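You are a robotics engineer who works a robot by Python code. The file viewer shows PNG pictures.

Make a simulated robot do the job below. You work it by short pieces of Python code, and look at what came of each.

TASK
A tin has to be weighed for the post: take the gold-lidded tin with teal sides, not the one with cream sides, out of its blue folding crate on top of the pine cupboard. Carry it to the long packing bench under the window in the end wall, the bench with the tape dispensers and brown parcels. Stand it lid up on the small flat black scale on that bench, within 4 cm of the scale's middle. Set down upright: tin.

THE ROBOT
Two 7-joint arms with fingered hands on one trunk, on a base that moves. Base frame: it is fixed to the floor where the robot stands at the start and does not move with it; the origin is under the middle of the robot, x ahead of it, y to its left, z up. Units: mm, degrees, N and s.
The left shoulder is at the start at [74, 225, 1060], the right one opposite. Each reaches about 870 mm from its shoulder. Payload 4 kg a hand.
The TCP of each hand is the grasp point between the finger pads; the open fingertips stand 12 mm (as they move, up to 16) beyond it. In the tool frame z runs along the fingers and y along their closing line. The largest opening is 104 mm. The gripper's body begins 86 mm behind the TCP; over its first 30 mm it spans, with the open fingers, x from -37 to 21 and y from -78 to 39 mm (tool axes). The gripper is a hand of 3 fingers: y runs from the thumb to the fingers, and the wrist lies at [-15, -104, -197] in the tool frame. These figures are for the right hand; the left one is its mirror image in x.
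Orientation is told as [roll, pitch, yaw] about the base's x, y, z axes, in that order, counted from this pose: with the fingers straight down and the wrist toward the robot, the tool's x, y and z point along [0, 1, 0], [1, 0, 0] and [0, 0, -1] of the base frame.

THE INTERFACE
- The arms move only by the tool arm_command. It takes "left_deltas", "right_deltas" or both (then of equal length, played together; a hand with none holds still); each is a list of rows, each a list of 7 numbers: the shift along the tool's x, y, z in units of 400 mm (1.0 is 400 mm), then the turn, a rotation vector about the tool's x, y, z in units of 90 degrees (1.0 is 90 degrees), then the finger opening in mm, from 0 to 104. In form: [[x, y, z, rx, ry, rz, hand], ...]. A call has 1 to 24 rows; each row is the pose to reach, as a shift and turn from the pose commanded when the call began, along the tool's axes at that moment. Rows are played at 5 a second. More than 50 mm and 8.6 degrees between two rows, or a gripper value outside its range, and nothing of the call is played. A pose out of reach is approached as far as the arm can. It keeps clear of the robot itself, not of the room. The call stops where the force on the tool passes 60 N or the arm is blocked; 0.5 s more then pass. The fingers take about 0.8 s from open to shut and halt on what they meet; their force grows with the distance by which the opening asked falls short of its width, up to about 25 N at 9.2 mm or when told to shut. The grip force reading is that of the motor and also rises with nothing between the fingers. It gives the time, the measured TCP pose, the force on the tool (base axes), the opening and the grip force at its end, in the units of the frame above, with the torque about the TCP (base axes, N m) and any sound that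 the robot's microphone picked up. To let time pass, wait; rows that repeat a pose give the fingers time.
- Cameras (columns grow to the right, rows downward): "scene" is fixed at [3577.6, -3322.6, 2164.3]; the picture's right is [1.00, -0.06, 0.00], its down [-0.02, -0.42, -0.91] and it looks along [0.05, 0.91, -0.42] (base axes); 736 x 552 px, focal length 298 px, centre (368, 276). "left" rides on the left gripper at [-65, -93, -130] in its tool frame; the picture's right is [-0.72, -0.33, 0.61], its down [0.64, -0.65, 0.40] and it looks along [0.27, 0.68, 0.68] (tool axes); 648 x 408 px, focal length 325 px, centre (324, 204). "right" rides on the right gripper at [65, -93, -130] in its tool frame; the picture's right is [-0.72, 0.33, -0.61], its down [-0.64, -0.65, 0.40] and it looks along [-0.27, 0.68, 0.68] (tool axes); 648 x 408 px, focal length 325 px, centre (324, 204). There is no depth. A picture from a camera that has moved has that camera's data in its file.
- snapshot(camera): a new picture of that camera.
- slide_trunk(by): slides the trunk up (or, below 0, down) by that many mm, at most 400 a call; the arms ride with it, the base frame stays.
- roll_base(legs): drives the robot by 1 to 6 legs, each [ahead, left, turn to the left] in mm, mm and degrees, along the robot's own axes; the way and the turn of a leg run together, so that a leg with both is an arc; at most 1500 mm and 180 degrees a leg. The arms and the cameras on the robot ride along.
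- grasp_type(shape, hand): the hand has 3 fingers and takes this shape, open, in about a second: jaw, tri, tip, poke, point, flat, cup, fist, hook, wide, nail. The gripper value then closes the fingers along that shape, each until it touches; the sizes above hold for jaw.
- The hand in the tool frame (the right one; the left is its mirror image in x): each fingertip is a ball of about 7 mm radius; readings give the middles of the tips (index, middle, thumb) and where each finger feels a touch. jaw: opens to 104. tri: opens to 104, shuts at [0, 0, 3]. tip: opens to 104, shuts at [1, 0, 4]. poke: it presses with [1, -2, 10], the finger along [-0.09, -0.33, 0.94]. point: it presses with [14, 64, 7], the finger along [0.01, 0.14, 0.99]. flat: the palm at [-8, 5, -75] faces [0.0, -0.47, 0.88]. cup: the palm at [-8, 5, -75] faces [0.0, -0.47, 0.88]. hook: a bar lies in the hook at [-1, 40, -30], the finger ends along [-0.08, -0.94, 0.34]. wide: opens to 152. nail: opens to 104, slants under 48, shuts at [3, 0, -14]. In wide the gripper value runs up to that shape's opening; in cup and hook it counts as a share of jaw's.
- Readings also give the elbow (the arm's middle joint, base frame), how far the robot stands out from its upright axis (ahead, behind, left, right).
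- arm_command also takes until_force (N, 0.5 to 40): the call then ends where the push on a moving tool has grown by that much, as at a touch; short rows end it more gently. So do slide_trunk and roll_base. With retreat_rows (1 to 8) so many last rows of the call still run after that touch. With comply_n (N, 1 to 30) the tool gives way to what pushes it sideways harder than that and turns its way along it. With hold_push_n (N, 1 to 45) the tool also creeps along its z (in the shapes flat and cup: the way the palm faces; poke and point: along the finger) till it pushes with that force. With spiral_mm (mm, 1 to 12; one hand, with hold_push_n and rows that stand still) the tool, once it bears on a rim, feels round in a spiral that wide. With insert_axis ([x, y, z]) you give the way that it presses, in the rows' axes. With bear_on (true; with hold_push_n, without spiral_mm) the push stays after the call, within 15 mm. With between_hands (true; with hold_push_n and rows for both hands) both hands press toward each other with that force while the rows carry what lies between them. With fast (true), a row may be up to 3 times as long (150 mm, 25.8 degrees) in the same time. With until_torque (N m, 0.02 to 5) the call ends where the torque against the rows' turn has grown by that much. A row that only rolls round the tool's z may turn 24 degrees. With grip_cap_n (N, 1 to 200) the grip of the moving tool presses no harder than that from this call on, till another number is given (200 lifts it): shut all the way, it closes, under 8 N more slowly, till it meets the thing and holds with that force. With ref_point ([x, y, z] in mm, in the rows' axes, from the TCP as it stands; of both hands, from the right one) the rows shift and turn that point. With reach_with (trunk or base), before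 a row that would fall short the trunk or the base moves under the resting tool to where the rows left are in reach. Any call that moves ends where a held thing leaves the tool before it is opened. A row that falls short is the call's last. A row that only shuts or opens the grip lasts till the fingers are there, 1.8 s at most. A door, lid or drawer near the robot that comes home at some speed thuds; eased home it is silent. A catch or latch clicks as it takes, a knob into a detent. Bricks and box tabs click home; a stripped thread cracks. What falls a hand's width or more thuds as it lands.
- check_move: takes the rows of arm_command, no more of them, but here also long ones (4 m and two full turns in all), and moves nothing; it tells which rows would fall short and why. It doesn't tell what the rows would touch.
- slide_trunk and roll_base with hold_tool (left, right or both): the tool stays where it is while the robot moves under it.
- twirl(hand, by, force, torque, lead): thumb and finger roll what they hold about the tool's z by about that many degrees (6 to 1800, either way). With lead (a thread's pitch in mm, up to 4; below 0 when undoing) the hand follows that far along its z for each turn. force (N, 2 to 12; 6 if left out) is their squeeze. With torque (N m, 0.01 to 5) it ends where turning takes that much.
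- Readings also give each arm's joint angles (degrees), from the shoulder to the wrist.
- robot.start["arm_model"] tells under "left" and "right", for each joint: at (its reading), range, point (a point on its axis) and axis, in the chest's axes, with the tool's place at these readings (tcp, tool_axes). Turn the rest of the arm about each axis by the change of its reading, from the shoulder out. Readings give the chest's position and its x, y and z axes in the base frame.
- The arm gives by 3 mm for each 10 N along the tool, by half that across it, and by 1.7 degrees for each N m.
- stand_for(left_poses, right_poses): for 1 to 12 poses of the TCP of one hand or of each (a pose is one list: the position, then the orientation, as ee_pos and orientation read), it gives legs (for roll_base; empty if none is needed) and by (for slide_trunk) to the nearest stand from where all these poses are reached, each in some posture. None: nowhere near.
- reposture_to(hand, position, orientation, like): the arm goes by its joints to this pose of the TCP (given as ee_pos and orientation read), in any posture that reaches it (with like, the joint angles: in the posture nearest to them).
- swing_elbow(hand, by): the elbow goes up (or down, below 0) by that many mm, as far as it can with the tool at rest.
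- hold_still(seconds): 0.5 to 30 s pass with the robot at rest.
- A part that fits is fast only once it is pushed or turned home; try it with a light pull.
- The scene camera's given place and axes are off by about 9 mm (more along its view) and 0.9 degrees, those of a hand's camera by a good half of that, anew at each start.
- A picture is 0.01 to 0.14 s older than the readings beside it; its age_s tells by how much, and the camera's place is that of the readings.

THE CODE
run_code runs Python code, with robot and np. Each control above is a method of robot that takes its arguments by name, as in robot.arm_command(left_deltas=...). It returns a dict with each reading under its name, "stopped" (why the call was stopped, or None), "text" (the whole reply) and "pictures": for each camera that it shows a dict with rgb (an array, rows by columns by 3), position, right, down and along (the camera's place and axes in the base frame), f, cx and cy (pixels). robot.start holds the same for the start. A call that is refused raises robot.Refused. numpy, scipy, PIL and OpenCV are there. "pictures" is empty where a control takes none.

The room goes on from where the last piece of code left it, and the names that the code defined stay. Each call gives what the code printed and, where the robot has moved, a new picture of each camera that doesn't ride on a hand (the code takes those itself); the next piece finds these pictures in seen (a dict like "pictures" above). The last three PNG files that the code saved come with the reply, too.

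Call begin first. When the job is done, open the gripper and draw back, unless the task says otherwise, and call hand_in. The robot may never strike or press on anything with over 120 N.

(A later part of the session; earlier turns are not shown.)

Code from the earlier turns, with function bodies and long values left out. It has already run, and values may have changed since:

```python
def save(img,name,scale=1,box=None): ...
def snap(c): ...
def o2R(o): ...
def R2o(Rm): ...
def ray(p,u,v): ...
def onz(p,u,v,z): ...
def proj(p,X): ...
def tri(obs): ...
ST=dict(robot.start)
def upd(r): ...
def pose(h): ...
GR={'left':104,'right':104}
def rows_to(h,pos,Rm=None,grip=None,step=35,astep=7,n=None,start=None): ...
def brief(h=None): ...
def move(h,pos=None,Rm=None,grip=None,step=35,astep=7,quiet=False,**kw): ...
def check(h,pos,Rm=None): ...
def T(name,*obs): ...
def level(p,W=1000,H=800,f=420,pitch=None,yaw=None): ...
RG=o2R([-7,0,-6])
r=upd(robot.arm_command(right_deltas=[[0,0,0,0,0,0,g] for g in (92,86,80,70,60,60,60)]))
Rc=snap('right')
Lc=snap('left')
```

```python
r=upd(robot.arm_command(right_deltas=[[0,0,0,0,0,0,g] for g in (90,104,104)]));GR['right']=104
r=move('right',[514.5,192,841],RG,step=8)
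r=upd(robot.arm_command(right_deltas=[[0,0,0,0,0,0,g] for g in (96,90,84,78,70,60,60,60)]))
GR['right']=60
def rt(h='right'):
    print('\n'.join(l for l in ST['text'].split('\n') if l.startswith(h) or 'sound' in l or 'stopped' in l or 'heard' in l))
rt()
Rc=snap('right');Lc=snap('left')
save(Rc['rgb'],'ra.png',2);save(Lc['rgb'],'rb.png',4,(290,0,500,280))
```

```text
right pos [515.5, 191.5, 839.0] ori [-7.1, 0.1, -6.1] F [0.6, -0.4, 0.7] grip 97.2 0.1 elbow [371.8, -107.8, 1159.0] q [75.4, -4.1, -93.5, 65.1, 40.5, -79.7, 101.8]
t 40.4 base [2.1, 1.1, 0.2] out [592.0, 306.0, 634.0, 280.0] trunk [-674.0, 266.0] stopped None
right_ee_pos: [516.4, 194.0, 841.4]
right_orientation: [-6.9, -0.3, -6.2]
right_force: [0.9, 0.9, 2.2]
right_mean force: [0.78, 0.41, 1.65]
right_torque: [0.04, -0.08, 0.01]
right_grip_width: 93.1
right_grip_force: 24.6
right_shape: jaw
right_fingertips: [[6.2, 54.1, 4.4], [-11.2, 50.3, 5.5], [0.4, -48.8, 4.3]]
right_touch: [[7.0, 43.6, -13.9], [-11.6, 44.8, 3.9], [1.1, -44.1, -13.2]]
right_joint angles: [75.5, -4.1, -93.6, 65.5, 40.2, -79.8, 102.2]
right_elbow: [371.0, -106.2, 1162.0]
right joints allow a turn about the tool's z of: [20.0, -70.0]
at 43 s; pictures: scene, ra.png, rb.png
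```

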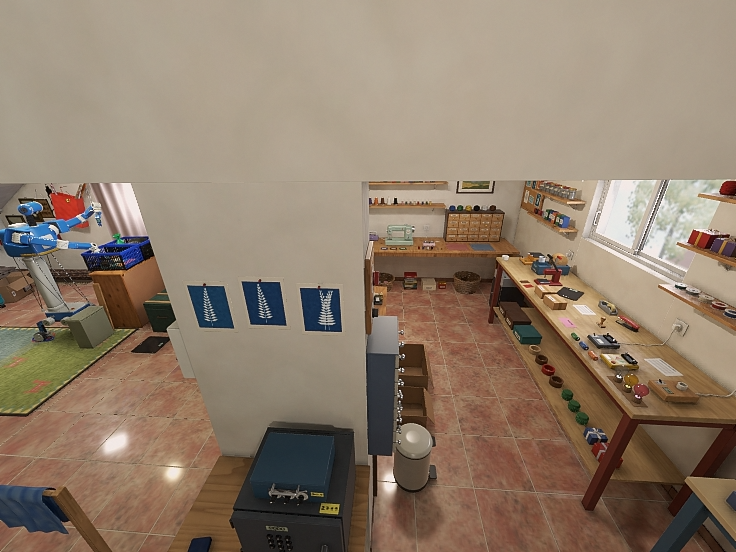

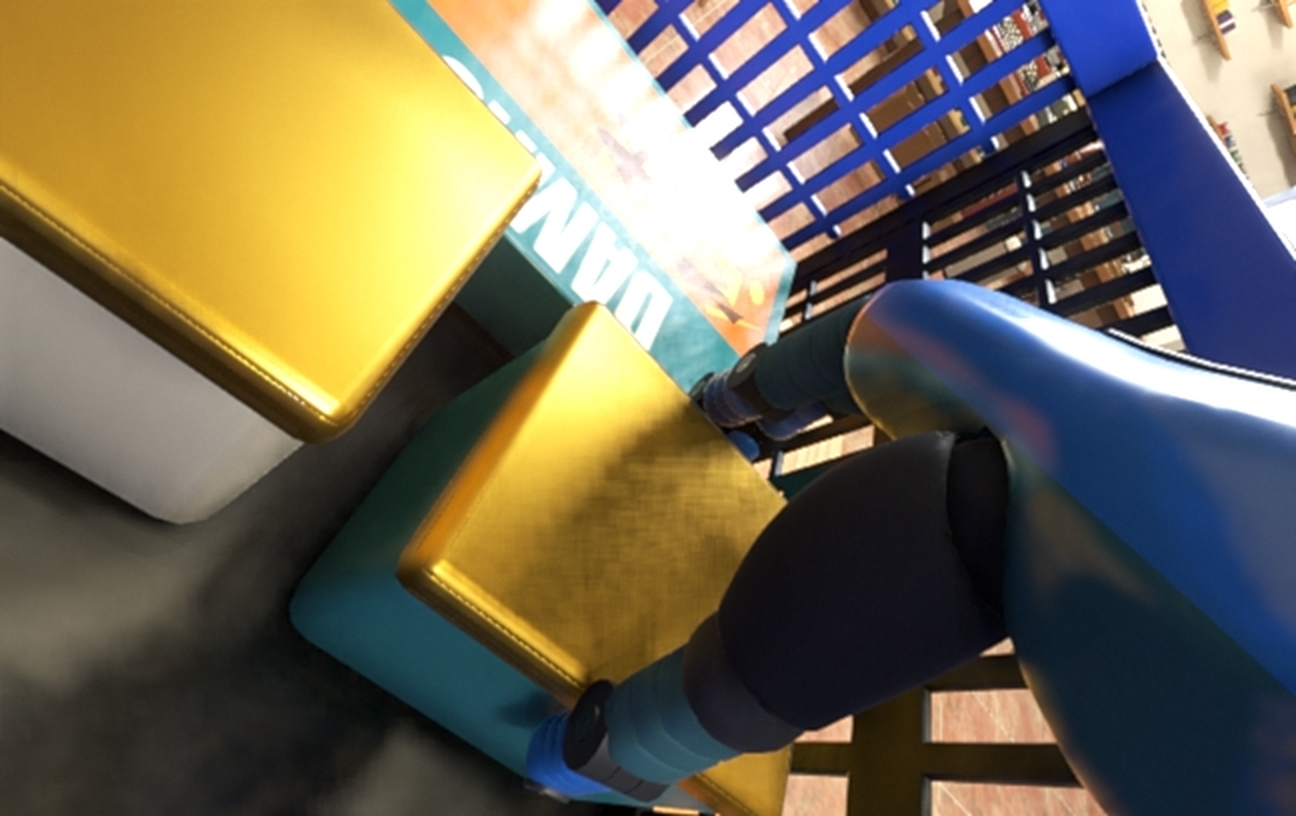

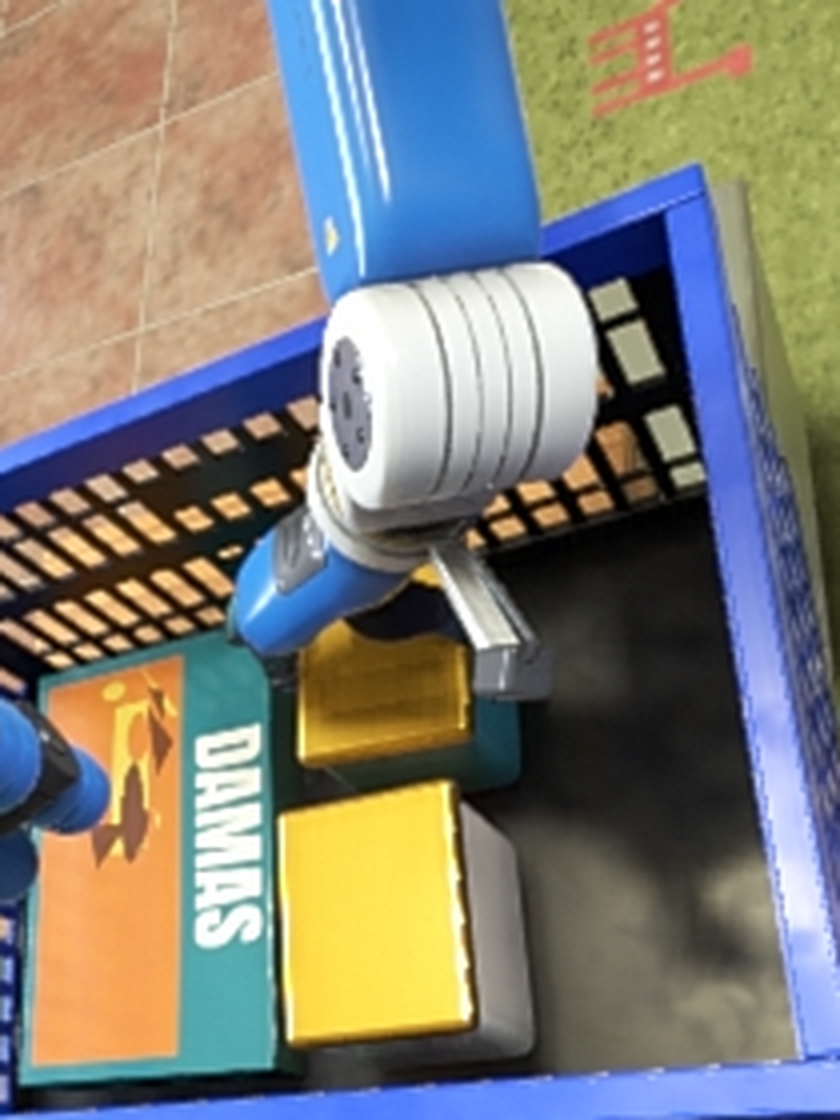

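```python
GRASP=pose('right')
p,Rm=pose('right')
r=move('right',p+[0,2,15],RG,step=4)
r=upd(robot.hold_still(seconds=2)); rt()
Rd=snap('right');Lc=snap('left')
save(Rd['rgb'],'ra.png',2);save(Lc['rgb'],'rb.png',4,(290,0,500,280))
```

```text
right pos [516.2, 195.6, 854.7] ori [-7.0, 0.0, -5.9] F [0.4, 0.6, -1.1] grip 91.1 25.2 elbow [369.7, -103.6, 1166.2] q [76.5, -3.4, -92.1, 66.9, 40.9, -81.1, 101.4]
t 44.2 base [2.1, 1.1, 0.2] out [589.0, 306.0, 634.0, 281.0] trunk [-674.0, 266.0] stopped None
right_ee_pos: [516.5, 195.5, 854.2]
right_orientation: [-7.0, 0.0, -6.0]
right_force: [0.6, -0.5, -0.9]
right_mean force: [0.17, -0.03, -0.88]
right_torque: [0.06, -0.05, 0.01]
right_grip_width: 90.7
right_grip_force: 25.0
right_shape: jaw
right_fingertips: [[6.4, 50.5, 4.2], [-10.4, 47.8, 3.7], [-0.7, -49.5, 4.2]]
right_touch: [[5.6, 42.4, -0.1], [-10.9, 42.9, 4.5], [0.9, -46.4, 3.6]]
right_joint angles: [76.5, -3.4, -92.1, 67.0, 40.8, -81.1, 101.5]
right_elbow: [372.1, -109.6, 1167.2]
at 46 s; pictures: scene, ra.png, rb.png
```

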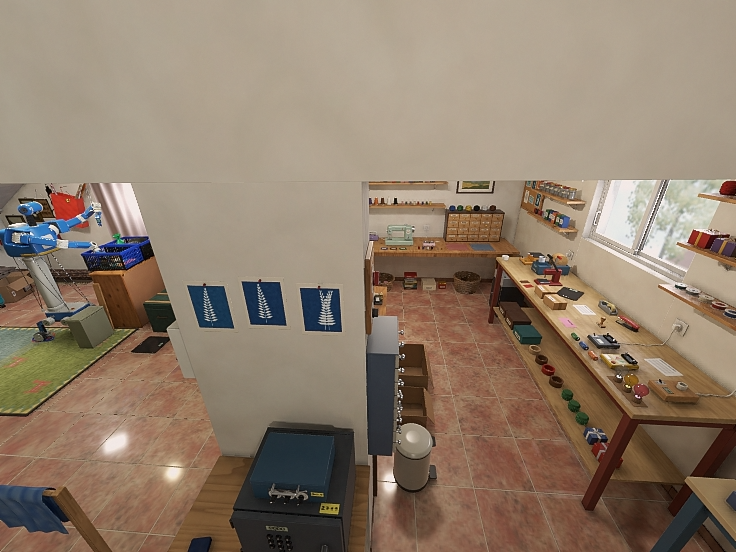

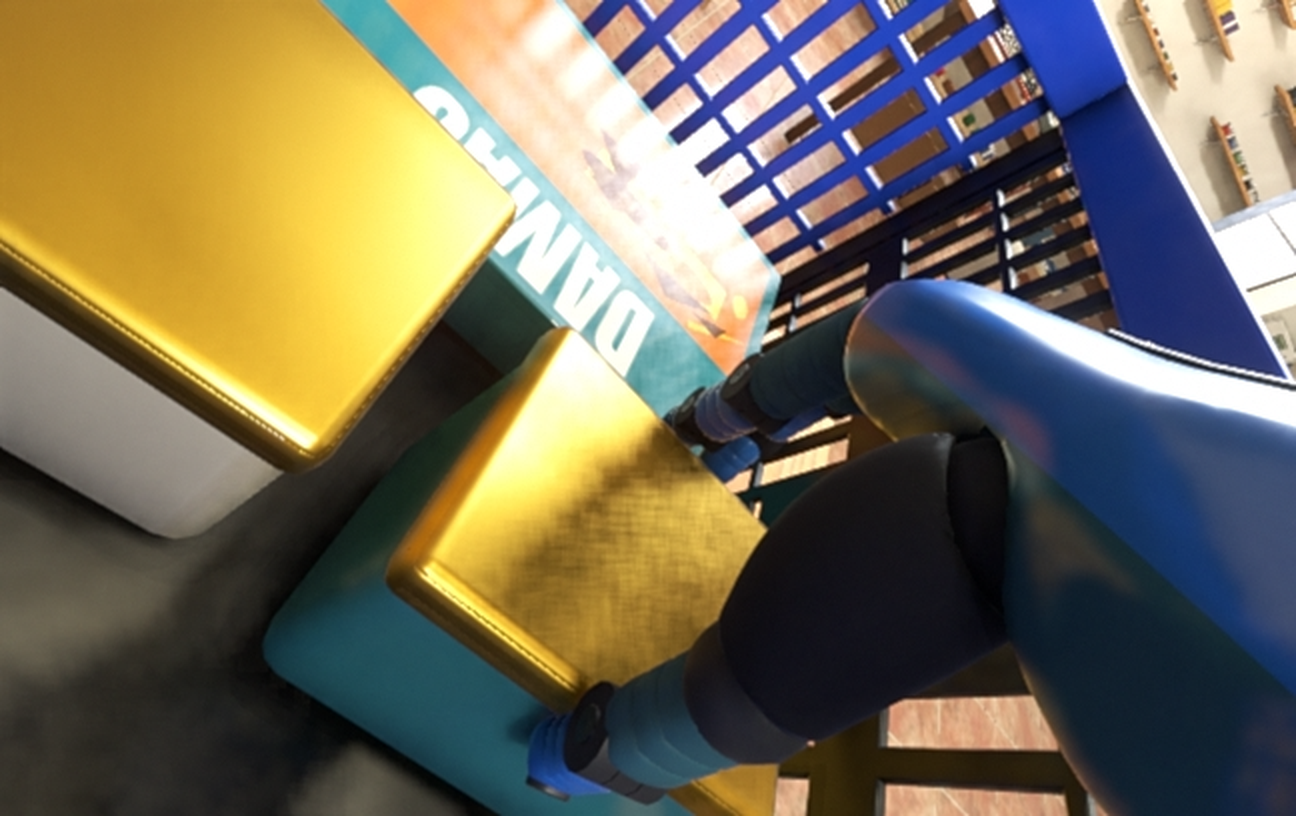

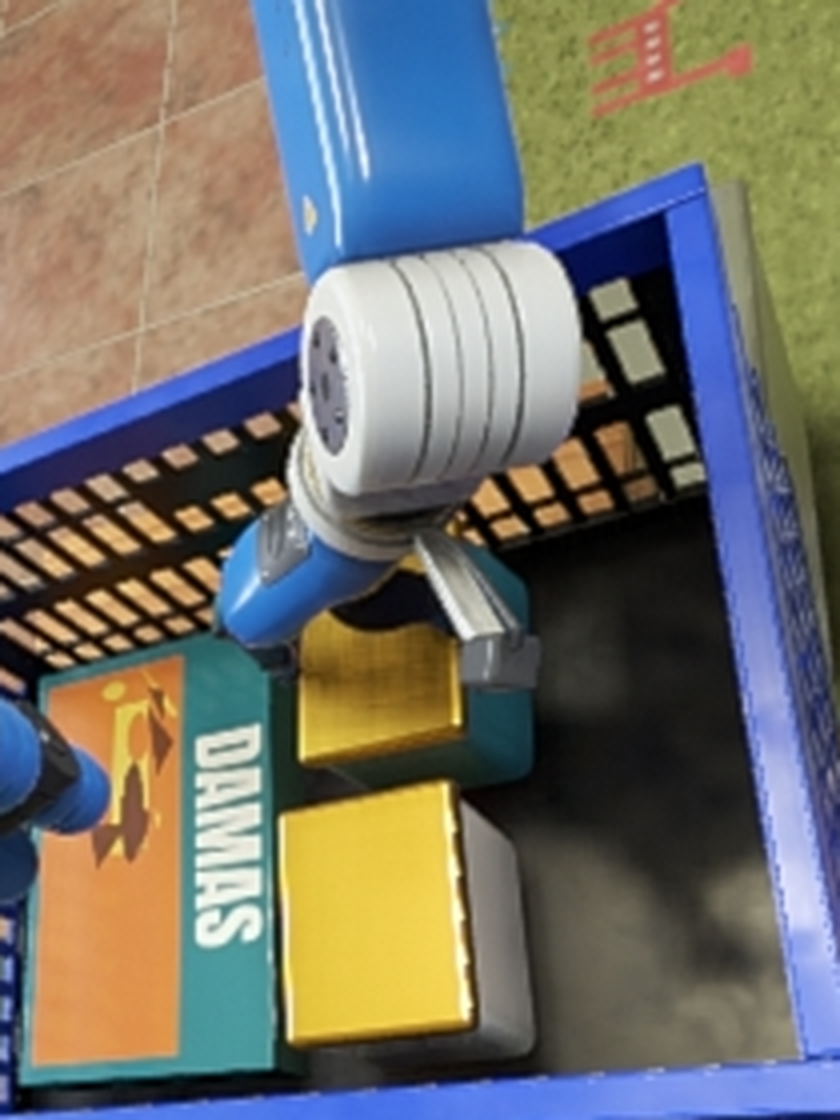

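```python
p,Rm=pose('right')
r=move('right',p+[0,-1,-7],RG,step=3,until_force=3)
r=upd(robot.arm_command(right_deltas=[[0,0,0,0,0,0,g] for g in (84,88,91,94,98,104,104)]));GR['right']=104
rt()
Rd=snap('right')
save(Rd['rgb'],'ra.png',1.5)
ims=[]
for sh in ('jaw','wide','tri','nail'):
    r=upd(robot.grasp_type(shape=sh,hand='left'))
    print(sh,'open',ST['left_grip_width'],ST['left_fingertips'])
    row=[]
    for g in (104,88,70):
        r=upd(robot.arm_command(left_deltas=[[0,0,0,0,0,0,g]]*3))
        print(sh,g,ST['left_grip_width'],ST['left_fingertips'])
        if g==88: ims.append(snap('left')['rgb'])
r=upd(robot.grasp_type(shape='jaw',hand='left'))
save(np.vstack([np.hstack(ims[:2]),np.hstack(ims[2:])]),'rb.png')
```

```text
!! move right err 6.4 0.0 stopped in row 3 (right hand): the force on the tool changed by as much as was asked; the commanded pose now lies on the row's line, as far along as the tool got
right pos [517.0, 193.8, 853.5] ori [-7.0, 0.0, -6.0] F [0.1, 0.0, 0.5] grip 91.2 25.0 elbow [370.2, -105.8, 1165.8] q [76.3, -3.4, -92.1, 67.0, 40.6, -81.2, 101.5]
t 47.3 base [2.1, 1.1, 0.2] out [589.0, 306.0, 635.0, 280.0] trunk [-675.0, 265.0] stopped stopped in row 3 (right hand): the force on the tool changed by as much as was asked; the commanded pose now lies on the row's line, as far along as the tool got
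right_ee_pos: [516.9, 193.4, 853.6]
right_orientation: [-7.0, 0.1, -6.0]
right_force: [-0.6, 0.9, -0.4]
right_mean force: [-0.12, -0.08, 0.0]
right_torque: [0.0, -0.03, 0.0]
right_grip_width: 97.4
right_grip_force: 0.0
right_shape: jaw
right_fingertips: [[6.7, 55.6, 4.2], [-11.4, 58.9, 3.8], [-0.2, -58.8, 1.9]]
right_joint angles: [76.3, -3.4, -92.0, 66.9, 40.7, -81.2, 101.3]
right_elbow: [370.2, -105.8, 1165.8]
right joints allow a turn about the tool's z of: [20.0, -120.0]
jaw open 103.9 [[-7.4, 57.7, 2.8], [11.0, 58.7, 4.1], [-0.3, -59.1, 2.2]]
jaw 104 103.9 [[-7.4, 57.7, 2.8], [11.0, 58.7, 4.1], [-0.3, -59.1, 2.2]]
jaw 88 86.8 [[-6.0, 49.7, 3.7], [10.9, 49.8, 3.5], [0.8, -50.1, 2.4]]
jaw 70 70.6 [[-5.9, 42.7, 3.3], [10.9, 42.0, 3.7], [-0.7, -42.5, 3.3]]
wide open 146.5 [[-5.7, 82.4, -14.2], [10.9, 79.2, -10.3], [1.4, -82.0, -12.0]]
wide 104 105.4 [[-6.1, 59.4, 2.5], [10.7, 58.7, 4.3], [0.1, -59.9, 1.0]]
wide 88 88.9 [[-6.8, 51.6, 3.9], [11.2, 51.6, 4.2], [-0.1, -51.1, 2.4]]
wide 70 71.0 [[-6.7, 40.0, 3.9], [11.5, 42.4, 2.8], [0.6, -42.8, 3.2]]
tri open 97.8 [[-9.6, 56.5, 3.8], [9.0, 57.8, 4.1], [0.1, -59.1, 2.0]]
tri 104 97.9 [[-7.5, 54.1, 4.1], [9.2, 58.6, 3.4], [0.6, -59.8, 1.0]]
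tri 88 91.4 [[-8.7, 47.6, 6.0], [9.3, 51.1, 3.9], [0.4, -52.5, 3.1]]
tri 70 68.2 [[-9.6, 41.7, 4.2], [9.3, 42.8, 3.6], [-0.4, -42.0, 2.5]]
nail open 94.5 [[-0.1, 55.9, 2.8], [9.2, -2.8, -45.3], [-0.5, -60.3, 1.1]]
nail 104 95.0 [[0.7, 55.6, 3.0], [8.2, -3.4, -45.7], [-0.5, -60.3, 1.1]]
nail 88 87.5 [[-0.5, 50.1, 4.0], [9.1, -3.5, -47.5], [-0.2, -52.2, 3.0]]
nail 70 70.6 [[-0.4, 41.1, 3.1], [9.1, -3.5, -47.5], [1.3, -43.6, 1.4]]
at 77 s; pictures: scene, ra.png, rb.png
```

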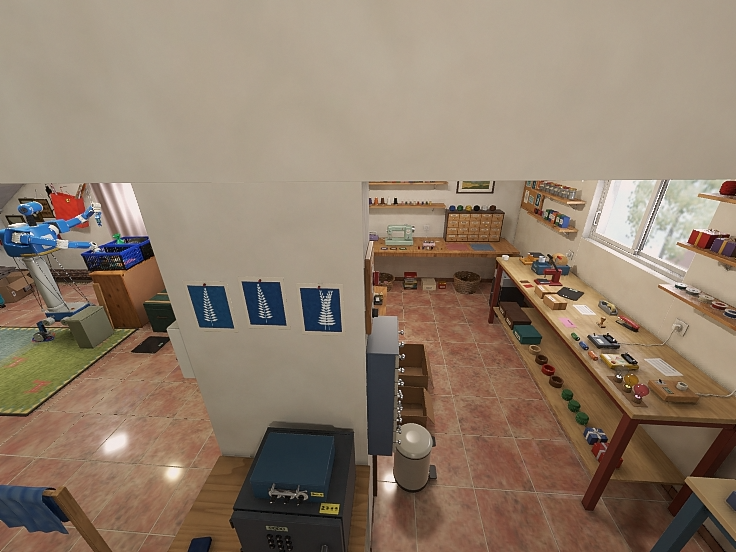

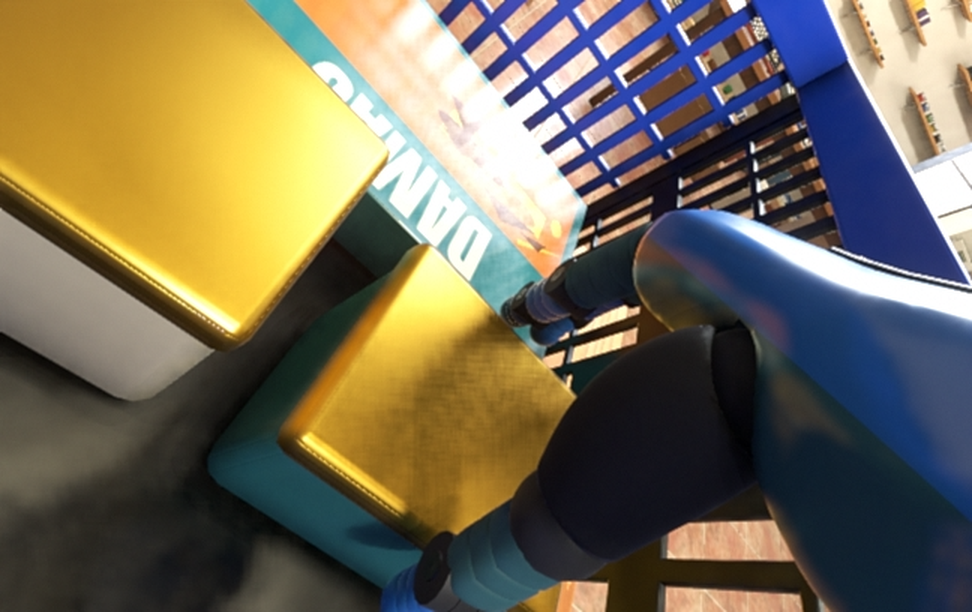

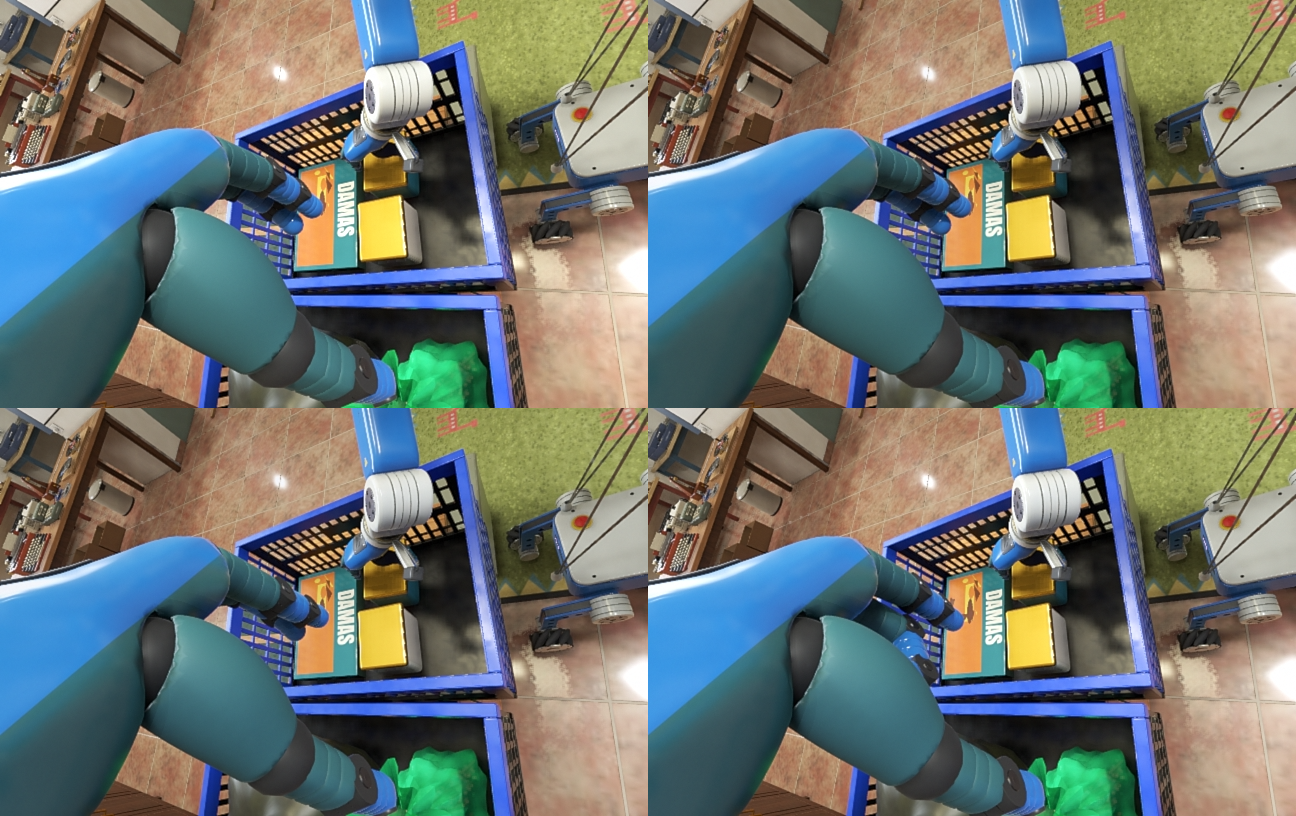

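```python
print([onz(Rd,u/1.5,v/1.5,851) for u,v in ((425,243),(281,436))],[onz(Rc,u/2,v/2,851) for u,v in ((595,300),(400,570))])
def tch(tag=''):
    print(tag,'z',ST['right_ee_pos'],'F',ST.get('right_mean force'),ST['right_force'],'w',ST['right_grip_width'],ST['right_grip_force'],'tips',ST['right_fingertips'],[l for l in ST['text'].split('\n') if l.startswith('right_touch')],ST['stopped'])
r=upd(robot.grasp_type(shape='wide',hand='right')) if False else None
RG=o2R([-3,-2,-6])
r=move('right',[514,192,850],RG,step=5,astep=2,until_force=3,quiet=True);tch()
r=move('right',[513,192,830],RG,step=5,until_force=3,quiet=True);tch()
Rd=snap('right');Lc=snap('left')
save(Rd['rgb'],'ra.png',2);save(Lc['rgb'],'rb.png',4,(290,0,500,280))
```

```text
[array([559.6, 237.7, 851. ]), array([474. , 247.3, 851. ])] [array([561.5, 237.7, 851. ]), array([473.2, 247.8, 851. ])]
 z [511.9, 193.7, 849.0] F [0.14, 0.15, 0.27] [0.9, 0.5, -0.2] w 97.4 0.1 tips [[5.4, 57.2, 2.6], [-11.4, 58.9, 3.8], [-0.2, -58.8, 1.9]] [] None
!! move right err 5.1 0.2 stopped in row 4 (right hand): the force on the tool changed by as much as was asked; the commanded pose now lies on the row's line, as far along as the tool got
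 z [512.4, 192.3, 835.1] F [0.14, 0.15, 0.27] [-0.5, 0.3, 0.5] w 98.4 0.1 tips [[6.2, 59.2, 3.1], [-11.4, 58.9, 3.8], [-0.3, -60.3, 2.0]] ['right_touch: [-, -, [1.9, -46.0, -18.7]]'] stopped in row 4 (right hand): the force on the tool changed by as much as was asked; the commanded pose now lies on the row's line, as far along as the tool got
at 81 s; pictures: scene, ra.png, rb.png
```

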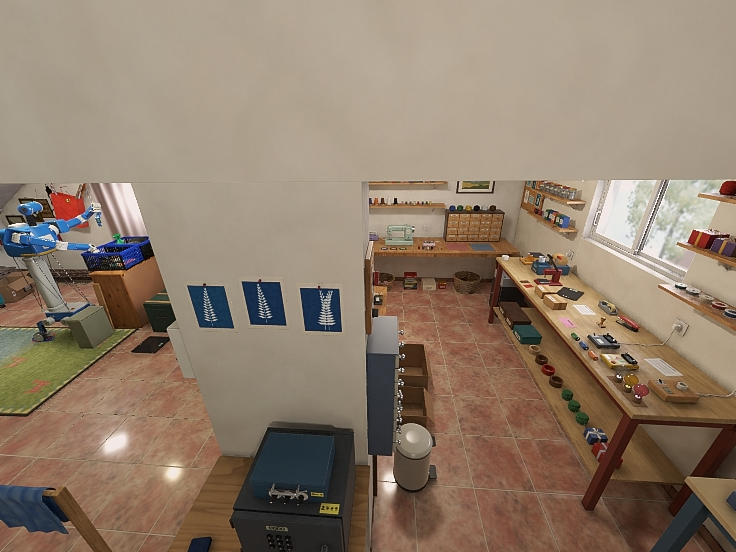

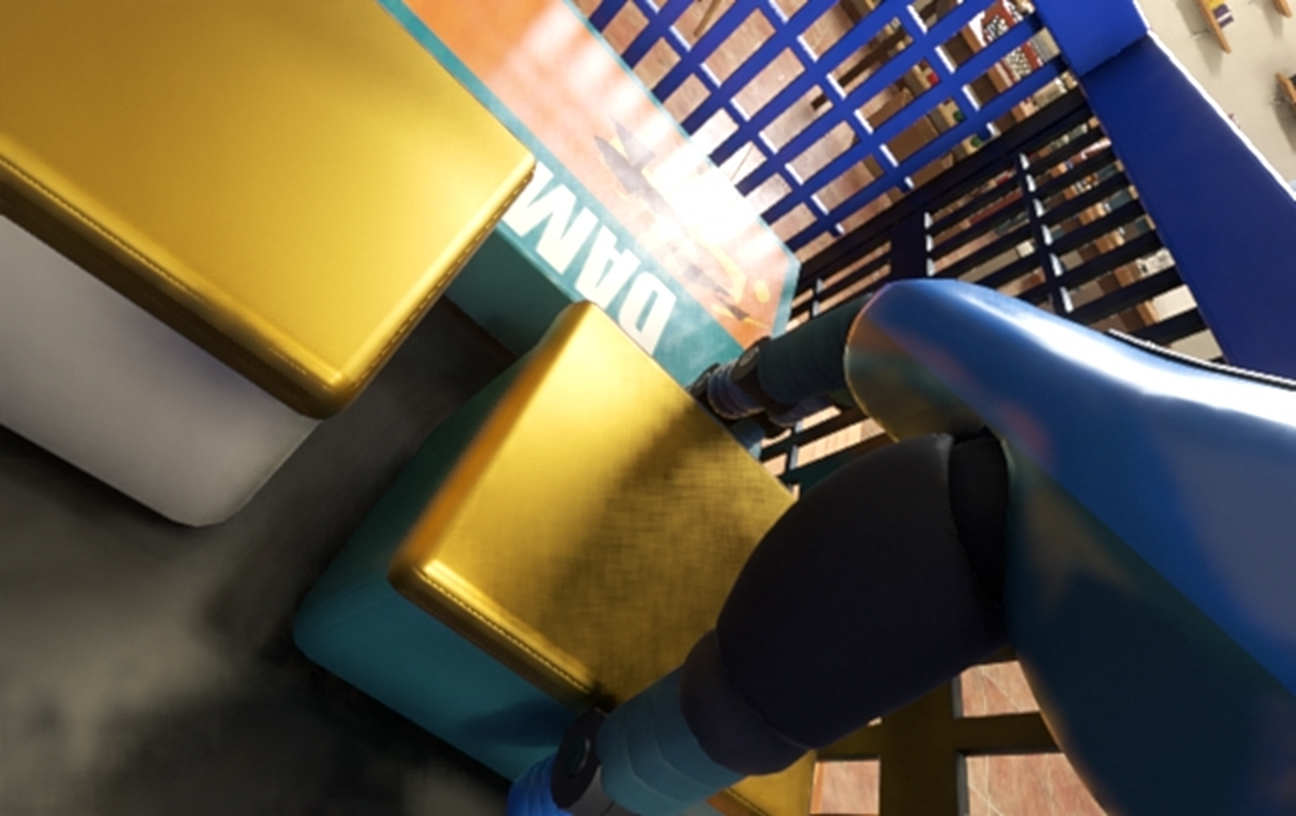

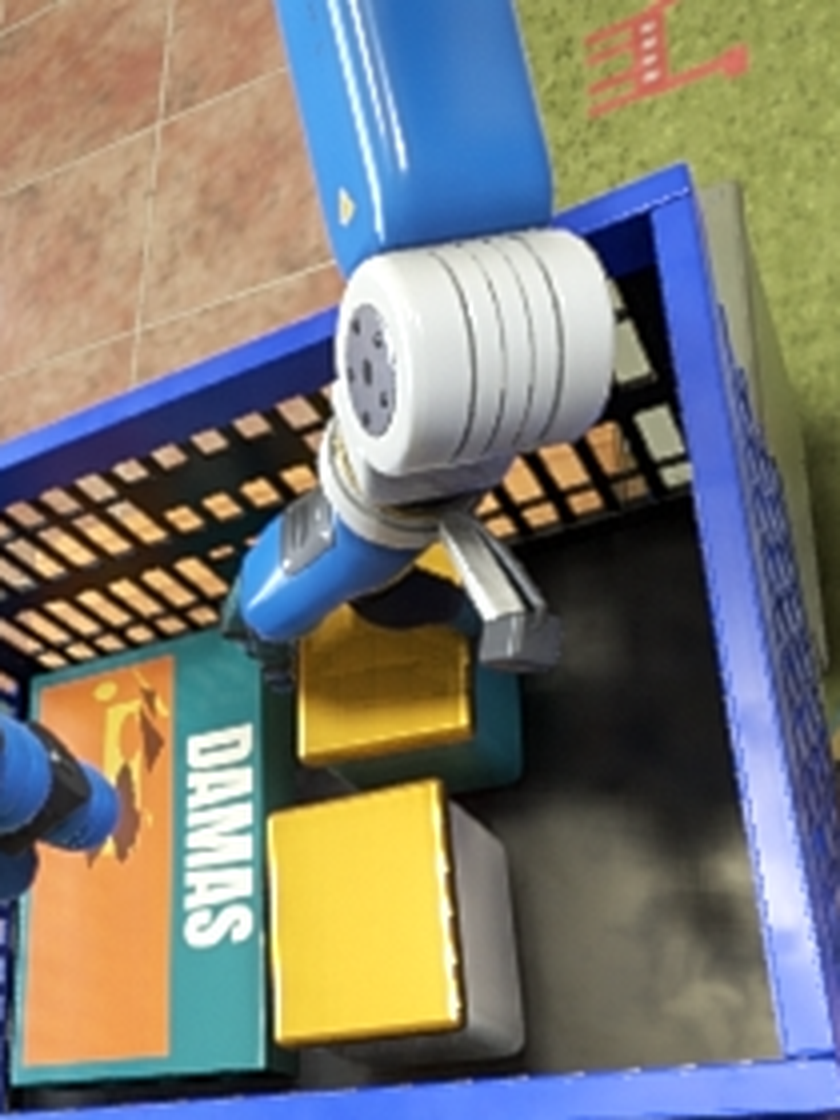

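```python
RG=o2R([-3,0,-6])
r=move('right',[506,192.5,837],RG,step=3,until_force=3,quiet=True);tch()
def closeh(gs,**kw):
    r=upd(robot.arm_command(right_deltas=[[0,0,0,0,0,0,g] for g in gs],**kw));GR['right']=gs[-1];return r
closeh((98,94,90,86,80,70,60,60,60),grip_cap_n=14);tch('closed')
Rd=snap('right')
p,Rm=pose('right')
for i in range(3):
    r=move('right',p+[0,1,6*(i+1)],RG,step=3,quiet=True);upd(robot.hold_still(seconds=0.6));tch('lift%d'%i)
Re=snap('right');Lc=snap('left')
save(np.vstack([Rd['rgb'],Re['rgb']]),'ra.png',1.6);save(Lc['rgb'],'rb.png',4,(290,0,500,280))
```

```text
z [505.8, 190.8, 836.3] F [0.14, 0.15, 0.27] [-0.2, -0.6, 0.3] w 94.4 0.0 tips [[5.5, 58.3, 3.2], [-11.4, 58.9, 3.8], [0.8, -59.1, 1.5]] [] None
closed z [506.7, 190.7, 838.9] F [-0.05, 0.22, 1.36] [0.1, 1.6, 2.6] w 89.8 13.1 tips [[6.4, 52.5, 4.0], [-11.2, 49.8, 4.9], [-0.4, -48.8, 3.9]] ['right_touch: [[6.9, 44.6, -14.8], [-11.3, 45.0, 1.9], [1.1, -42.8, -16.6]]'] None
lift0 z [506.4, 193.3, 843.9] F [0.3, 0.34, -1.82] [-0.5, 0.5, -2.3] w 89.7 14.0 tips [[6.0, 52.3, 5.3], [-10.7, 48.7, 4.8], [-0.7, -49.8, 4.0]] ['right_touch: [[6.8, 43.9, -15.3], [-11.1, 44.8, 2.2], [0.8, -43.6, -12.6]]'] None
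lift1 z [506.8, 190.6, 849.7] F [0.1, 0.11, -1.94] [0.7, 0.2, -2.5] w 89.8 13.7 tips [[6.5, 51.1, 5.7], [-10.7, 48.7, 4.8], [0.8, -50.0, 4.1]] ['right_touch: [[7.6, 43.7, -15.2], [-11.4, 44.0, 2.1], [2.0, -44.5, -13.4]]'] None
lift2 z [508.3, 193.1, 857.6] F [-0.39, 0.25, -1.88] [-0.1, -0.7, -1.2] w 90.1 13.8 tips [[6.5, 51.1, 5.7], [-10.7, 48.7, 4.8], [0.8, -50.0, 4.1]] ['right_touch: [[6.7, 43.7, -14.8], [-11.0, 43.6, 3.5], [0.6, -43.5, -13.0]]'] None
at 93 s; pictures: scene, ra.png, rb.png
```

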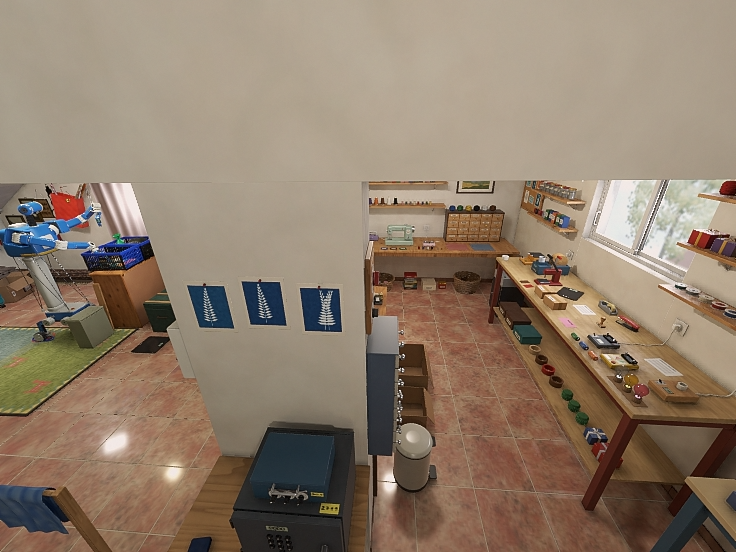

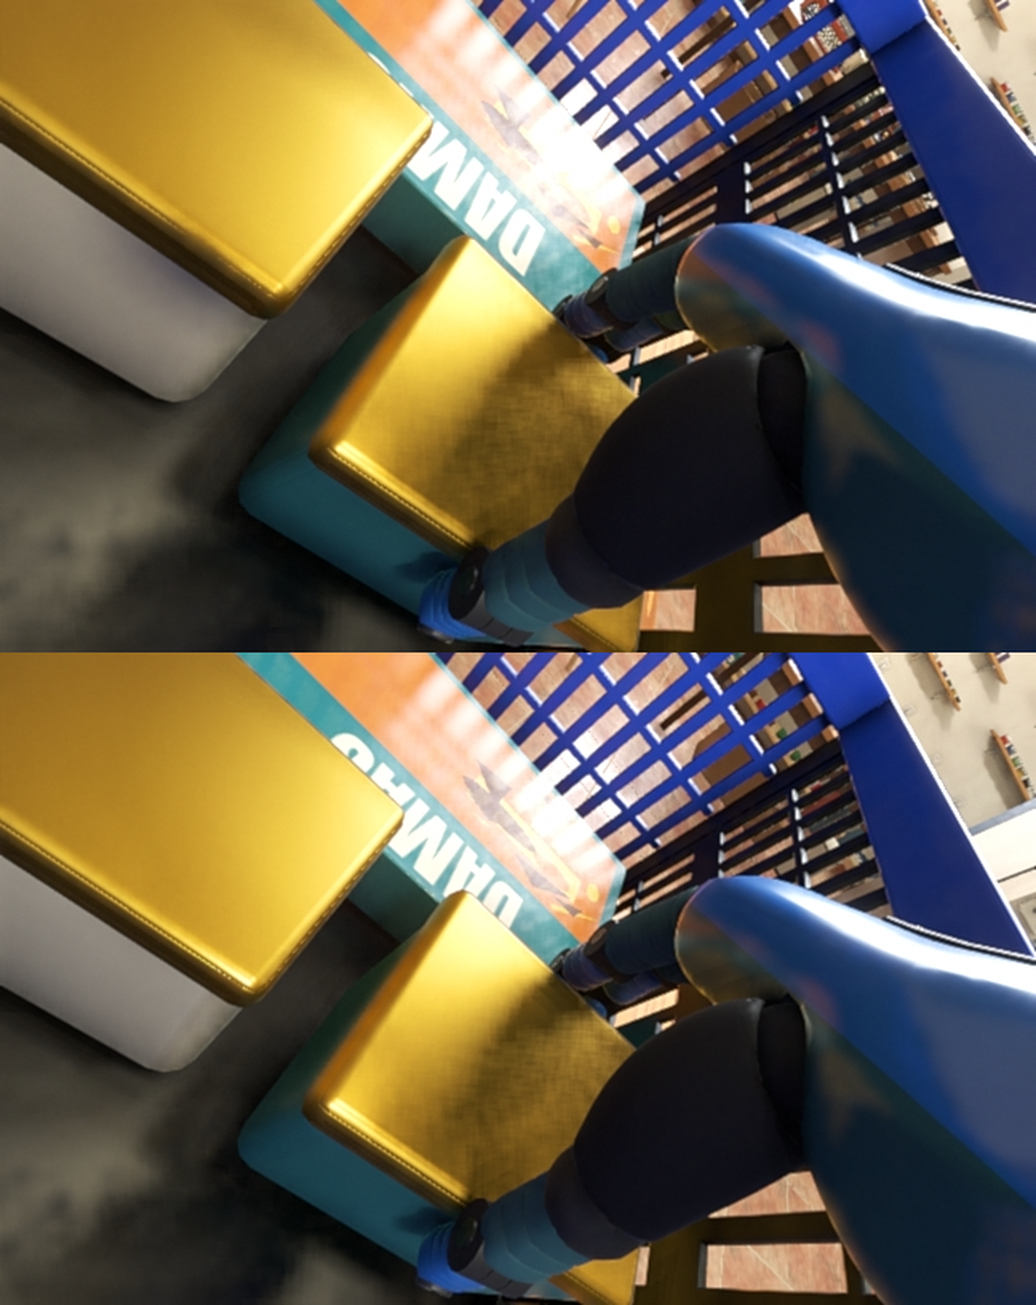

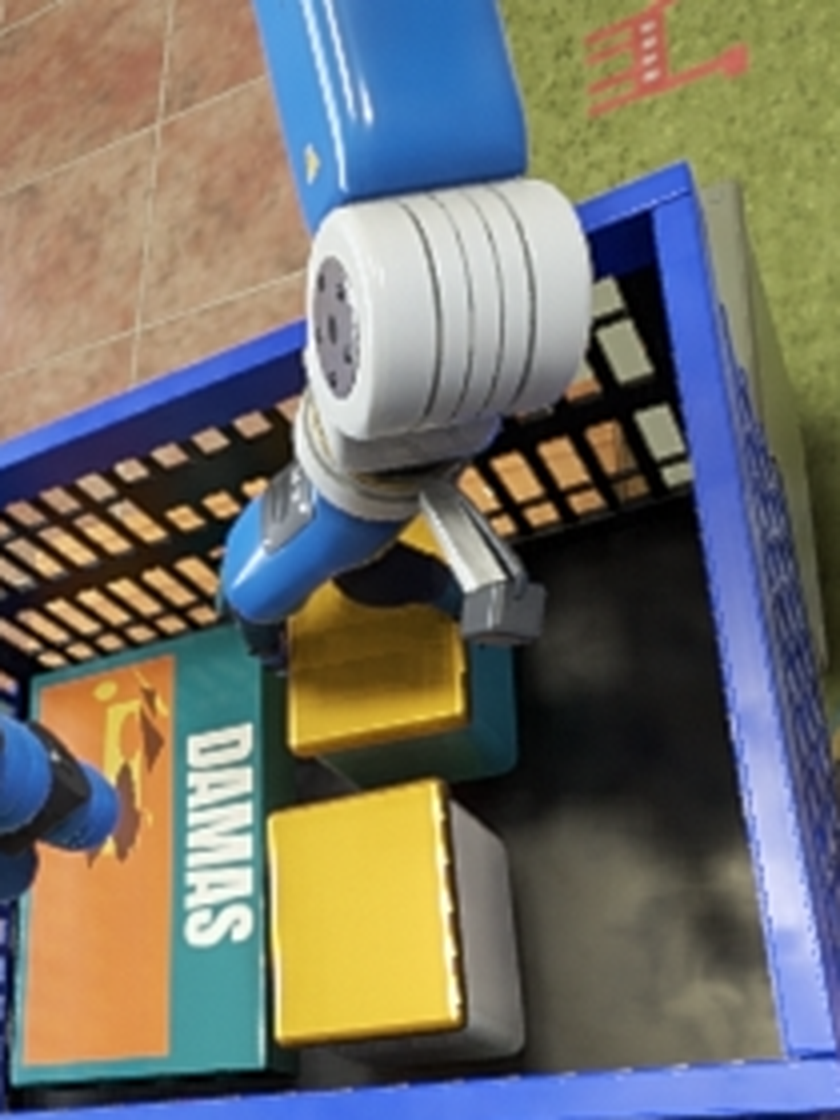

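```python
upd(robot.hold_still(seconds=25));tch('25s')
Rf=snap('right')
rows=[]
for k in range(3):
    rows+= [[0,-8/400,-6/400,0,0,0,60],[0,-16/400,0,0,0,0,60],[0,-8/400,-6/400,0,0,0,60],[0,0,0,0,0,0,60]]
upd(robot.arm_command(right_deltas=rows));upd(robot.hold_still(seconds=1));tch('wiggle')
Rg=snap('right')
save(np.vstack([np.hstack([x['rgb'][120:408,160:440] for x in (Re,Rf,Rg)])]),'ra.png',1.8)
```

```text
25s z [508.3, 193.1, 857.6] F [-0.01, -0.02, -1.93] [-0.6, -0.4, -1.9] w 91.4 14.1 tips [[6.5, 51.1, 5.7], [-10.7, 48.7, 4.8], [1.2, -50.9, 4.1]] ['right_touch: [[6.3, 44.0, -15.0], [-10.7, 43.9, 3.2], [2.6, -43.0, -12.5]]'] None
wiggle z [507.3, 193.5, 856.2] F [0.1, 0.2, -1.9] [-0.2, 0.4, -1.9] w 90.1 13.9 tips [[6.5, 51.1, 5.7], [-10.7, 48.7, 4.8], [0.6, -50.1, 4.2]] ['right_touch: [[7.2, 44.3, -15.0], [-10.2, 43.9, 4.0], [1.5, -43.7, -12.3]]'] None
at 124 s; pictures: scene, ra.png
```

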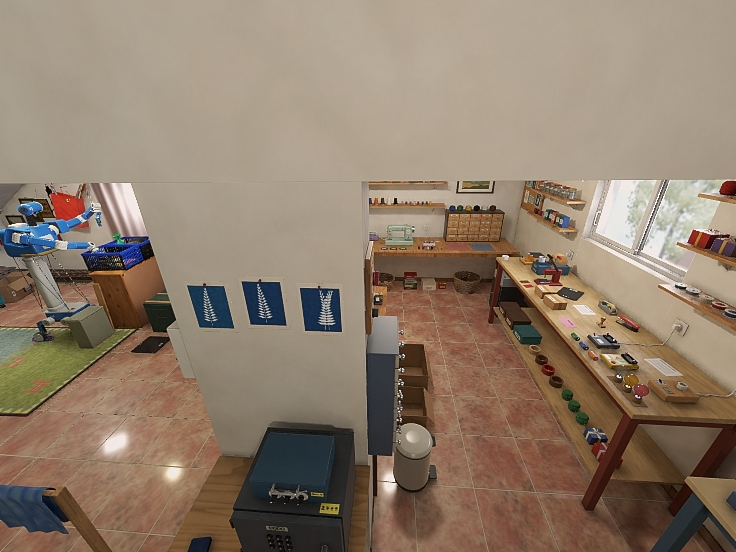

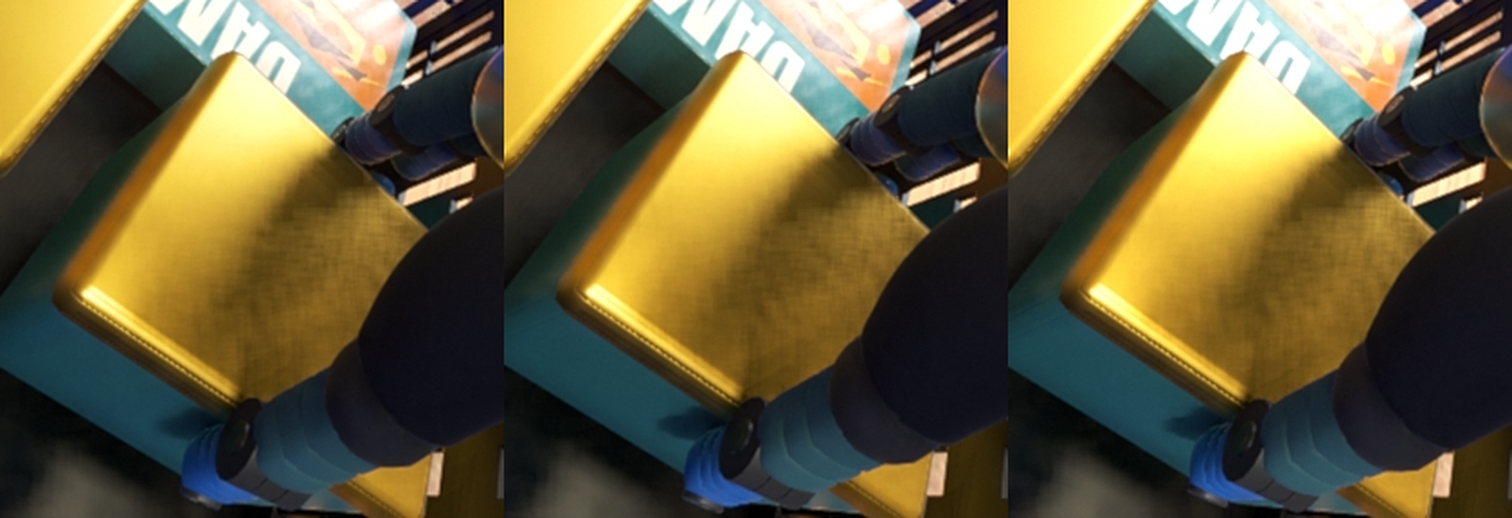

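```python
r=move('right',[507,201,900],RG,step=6,until_force=4,quiet=True);tch()
if not r['stopped']:
    r=move('right',[507,205,965],RG,step=8,until_force=4,quiet=True);tch()
if not r['stopped']:
    r=move('right',[505,215,1040],RG,step=8,until_force=4,quiet=True);tch()
if not r['stopped']:
    r=move('right',[500,205,1130],RG,step=10,quiet=True);tch()
brief()
Re=snap('right');Lc=snap('left')
save(Re['rgb'],'ra.png',1.6);save(Lc['rgb'],'rb.png',2)
```

```text
z [509.0, 200.7, 901.3] F [0.1, 0.2, -1.9] [0.2, -0.9, -2.0] w 90.5 13.9 tips [[6.5, 51.1, 5.7], [-10.7, 48.7, 4.8], [0.6, -50.1, 4.2]] ['right_touch: [[6.4, 43.7, -14.8], [-10.1, 44.0, 3.3], [2.4, -44.8, -13.5]]'] None
 z [504.2, 204.5, 965.5] F [0.1, 0.2, -1.9] [-0.1, 0.0, -1.6] w 89.8 13.7 tips [[6.5, 51.1, 5.7], [-10.7, 48.7, 4.8], [0.6, -50.1, 4.2]] ['right_touch: [[7.1, 43.9, -15.3], [-10.9, 44.3, 3.0], [2.0, -43.8, -13.4]]'] None
 z [504.1, 216.1, 1039.3] F [0.1, 0.2, -1.9] [0.2, 0.2, -1.7] w 89.9 13.7 tips [[5.9, 52.3, 4.2], [-10.7, 48.7, 4.8], [-0.4, -50.1, 3.4]] ['right_touch: [[6.3, 44.1, -15.0], [-11.0, 44.1, 3.2], [0.8, -44.1, -13.0]]'] None
 z [502.1, 203.2, 1128.2] F [0.1, 0.2, -1.9] [-0.4, 0.6, -2.1] w 89.9 14.3 tips [[5.9, 52.3, 4.2], [-10.7, 48.7, 4.8], [-0.4, -50.1, 3.4]] ['right_touch: [[6.7, 43.6, -13.8], [-11.5, 44.4, 2.3], [1.4, -43.7, -12.9]]'] None
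left pos [393.9, 468.3, 1246.6] ori [-0.2, 9.9, -60.2] F [0.2, -0.5, -0.8] grip 97.6 0.0 elbow [102.3, 542.5, 1293.8] q [4.0, 92.8, 29.3, 100.0, 118.0, -102.0, -38.7]
right pos [502.1, 203.2, 1128.2] ori [-3.1, -0.5, -5.9] F [-0.4, 0.6, -2.1] grip 89.9 14.3 elbow [400.3, -142.2, 1331.3] q [100.2, 11.5, -73.0, 88.0, 61.7, -98.1, 99.5]
t 137.4 base [2.1, 1.1, 0.2] out [574.0, 306.0, 635.0, 288.0] trunk [-675.0, 265.0] stopped None
at 138 s; pictures: scene, ra.png, rb.png
```

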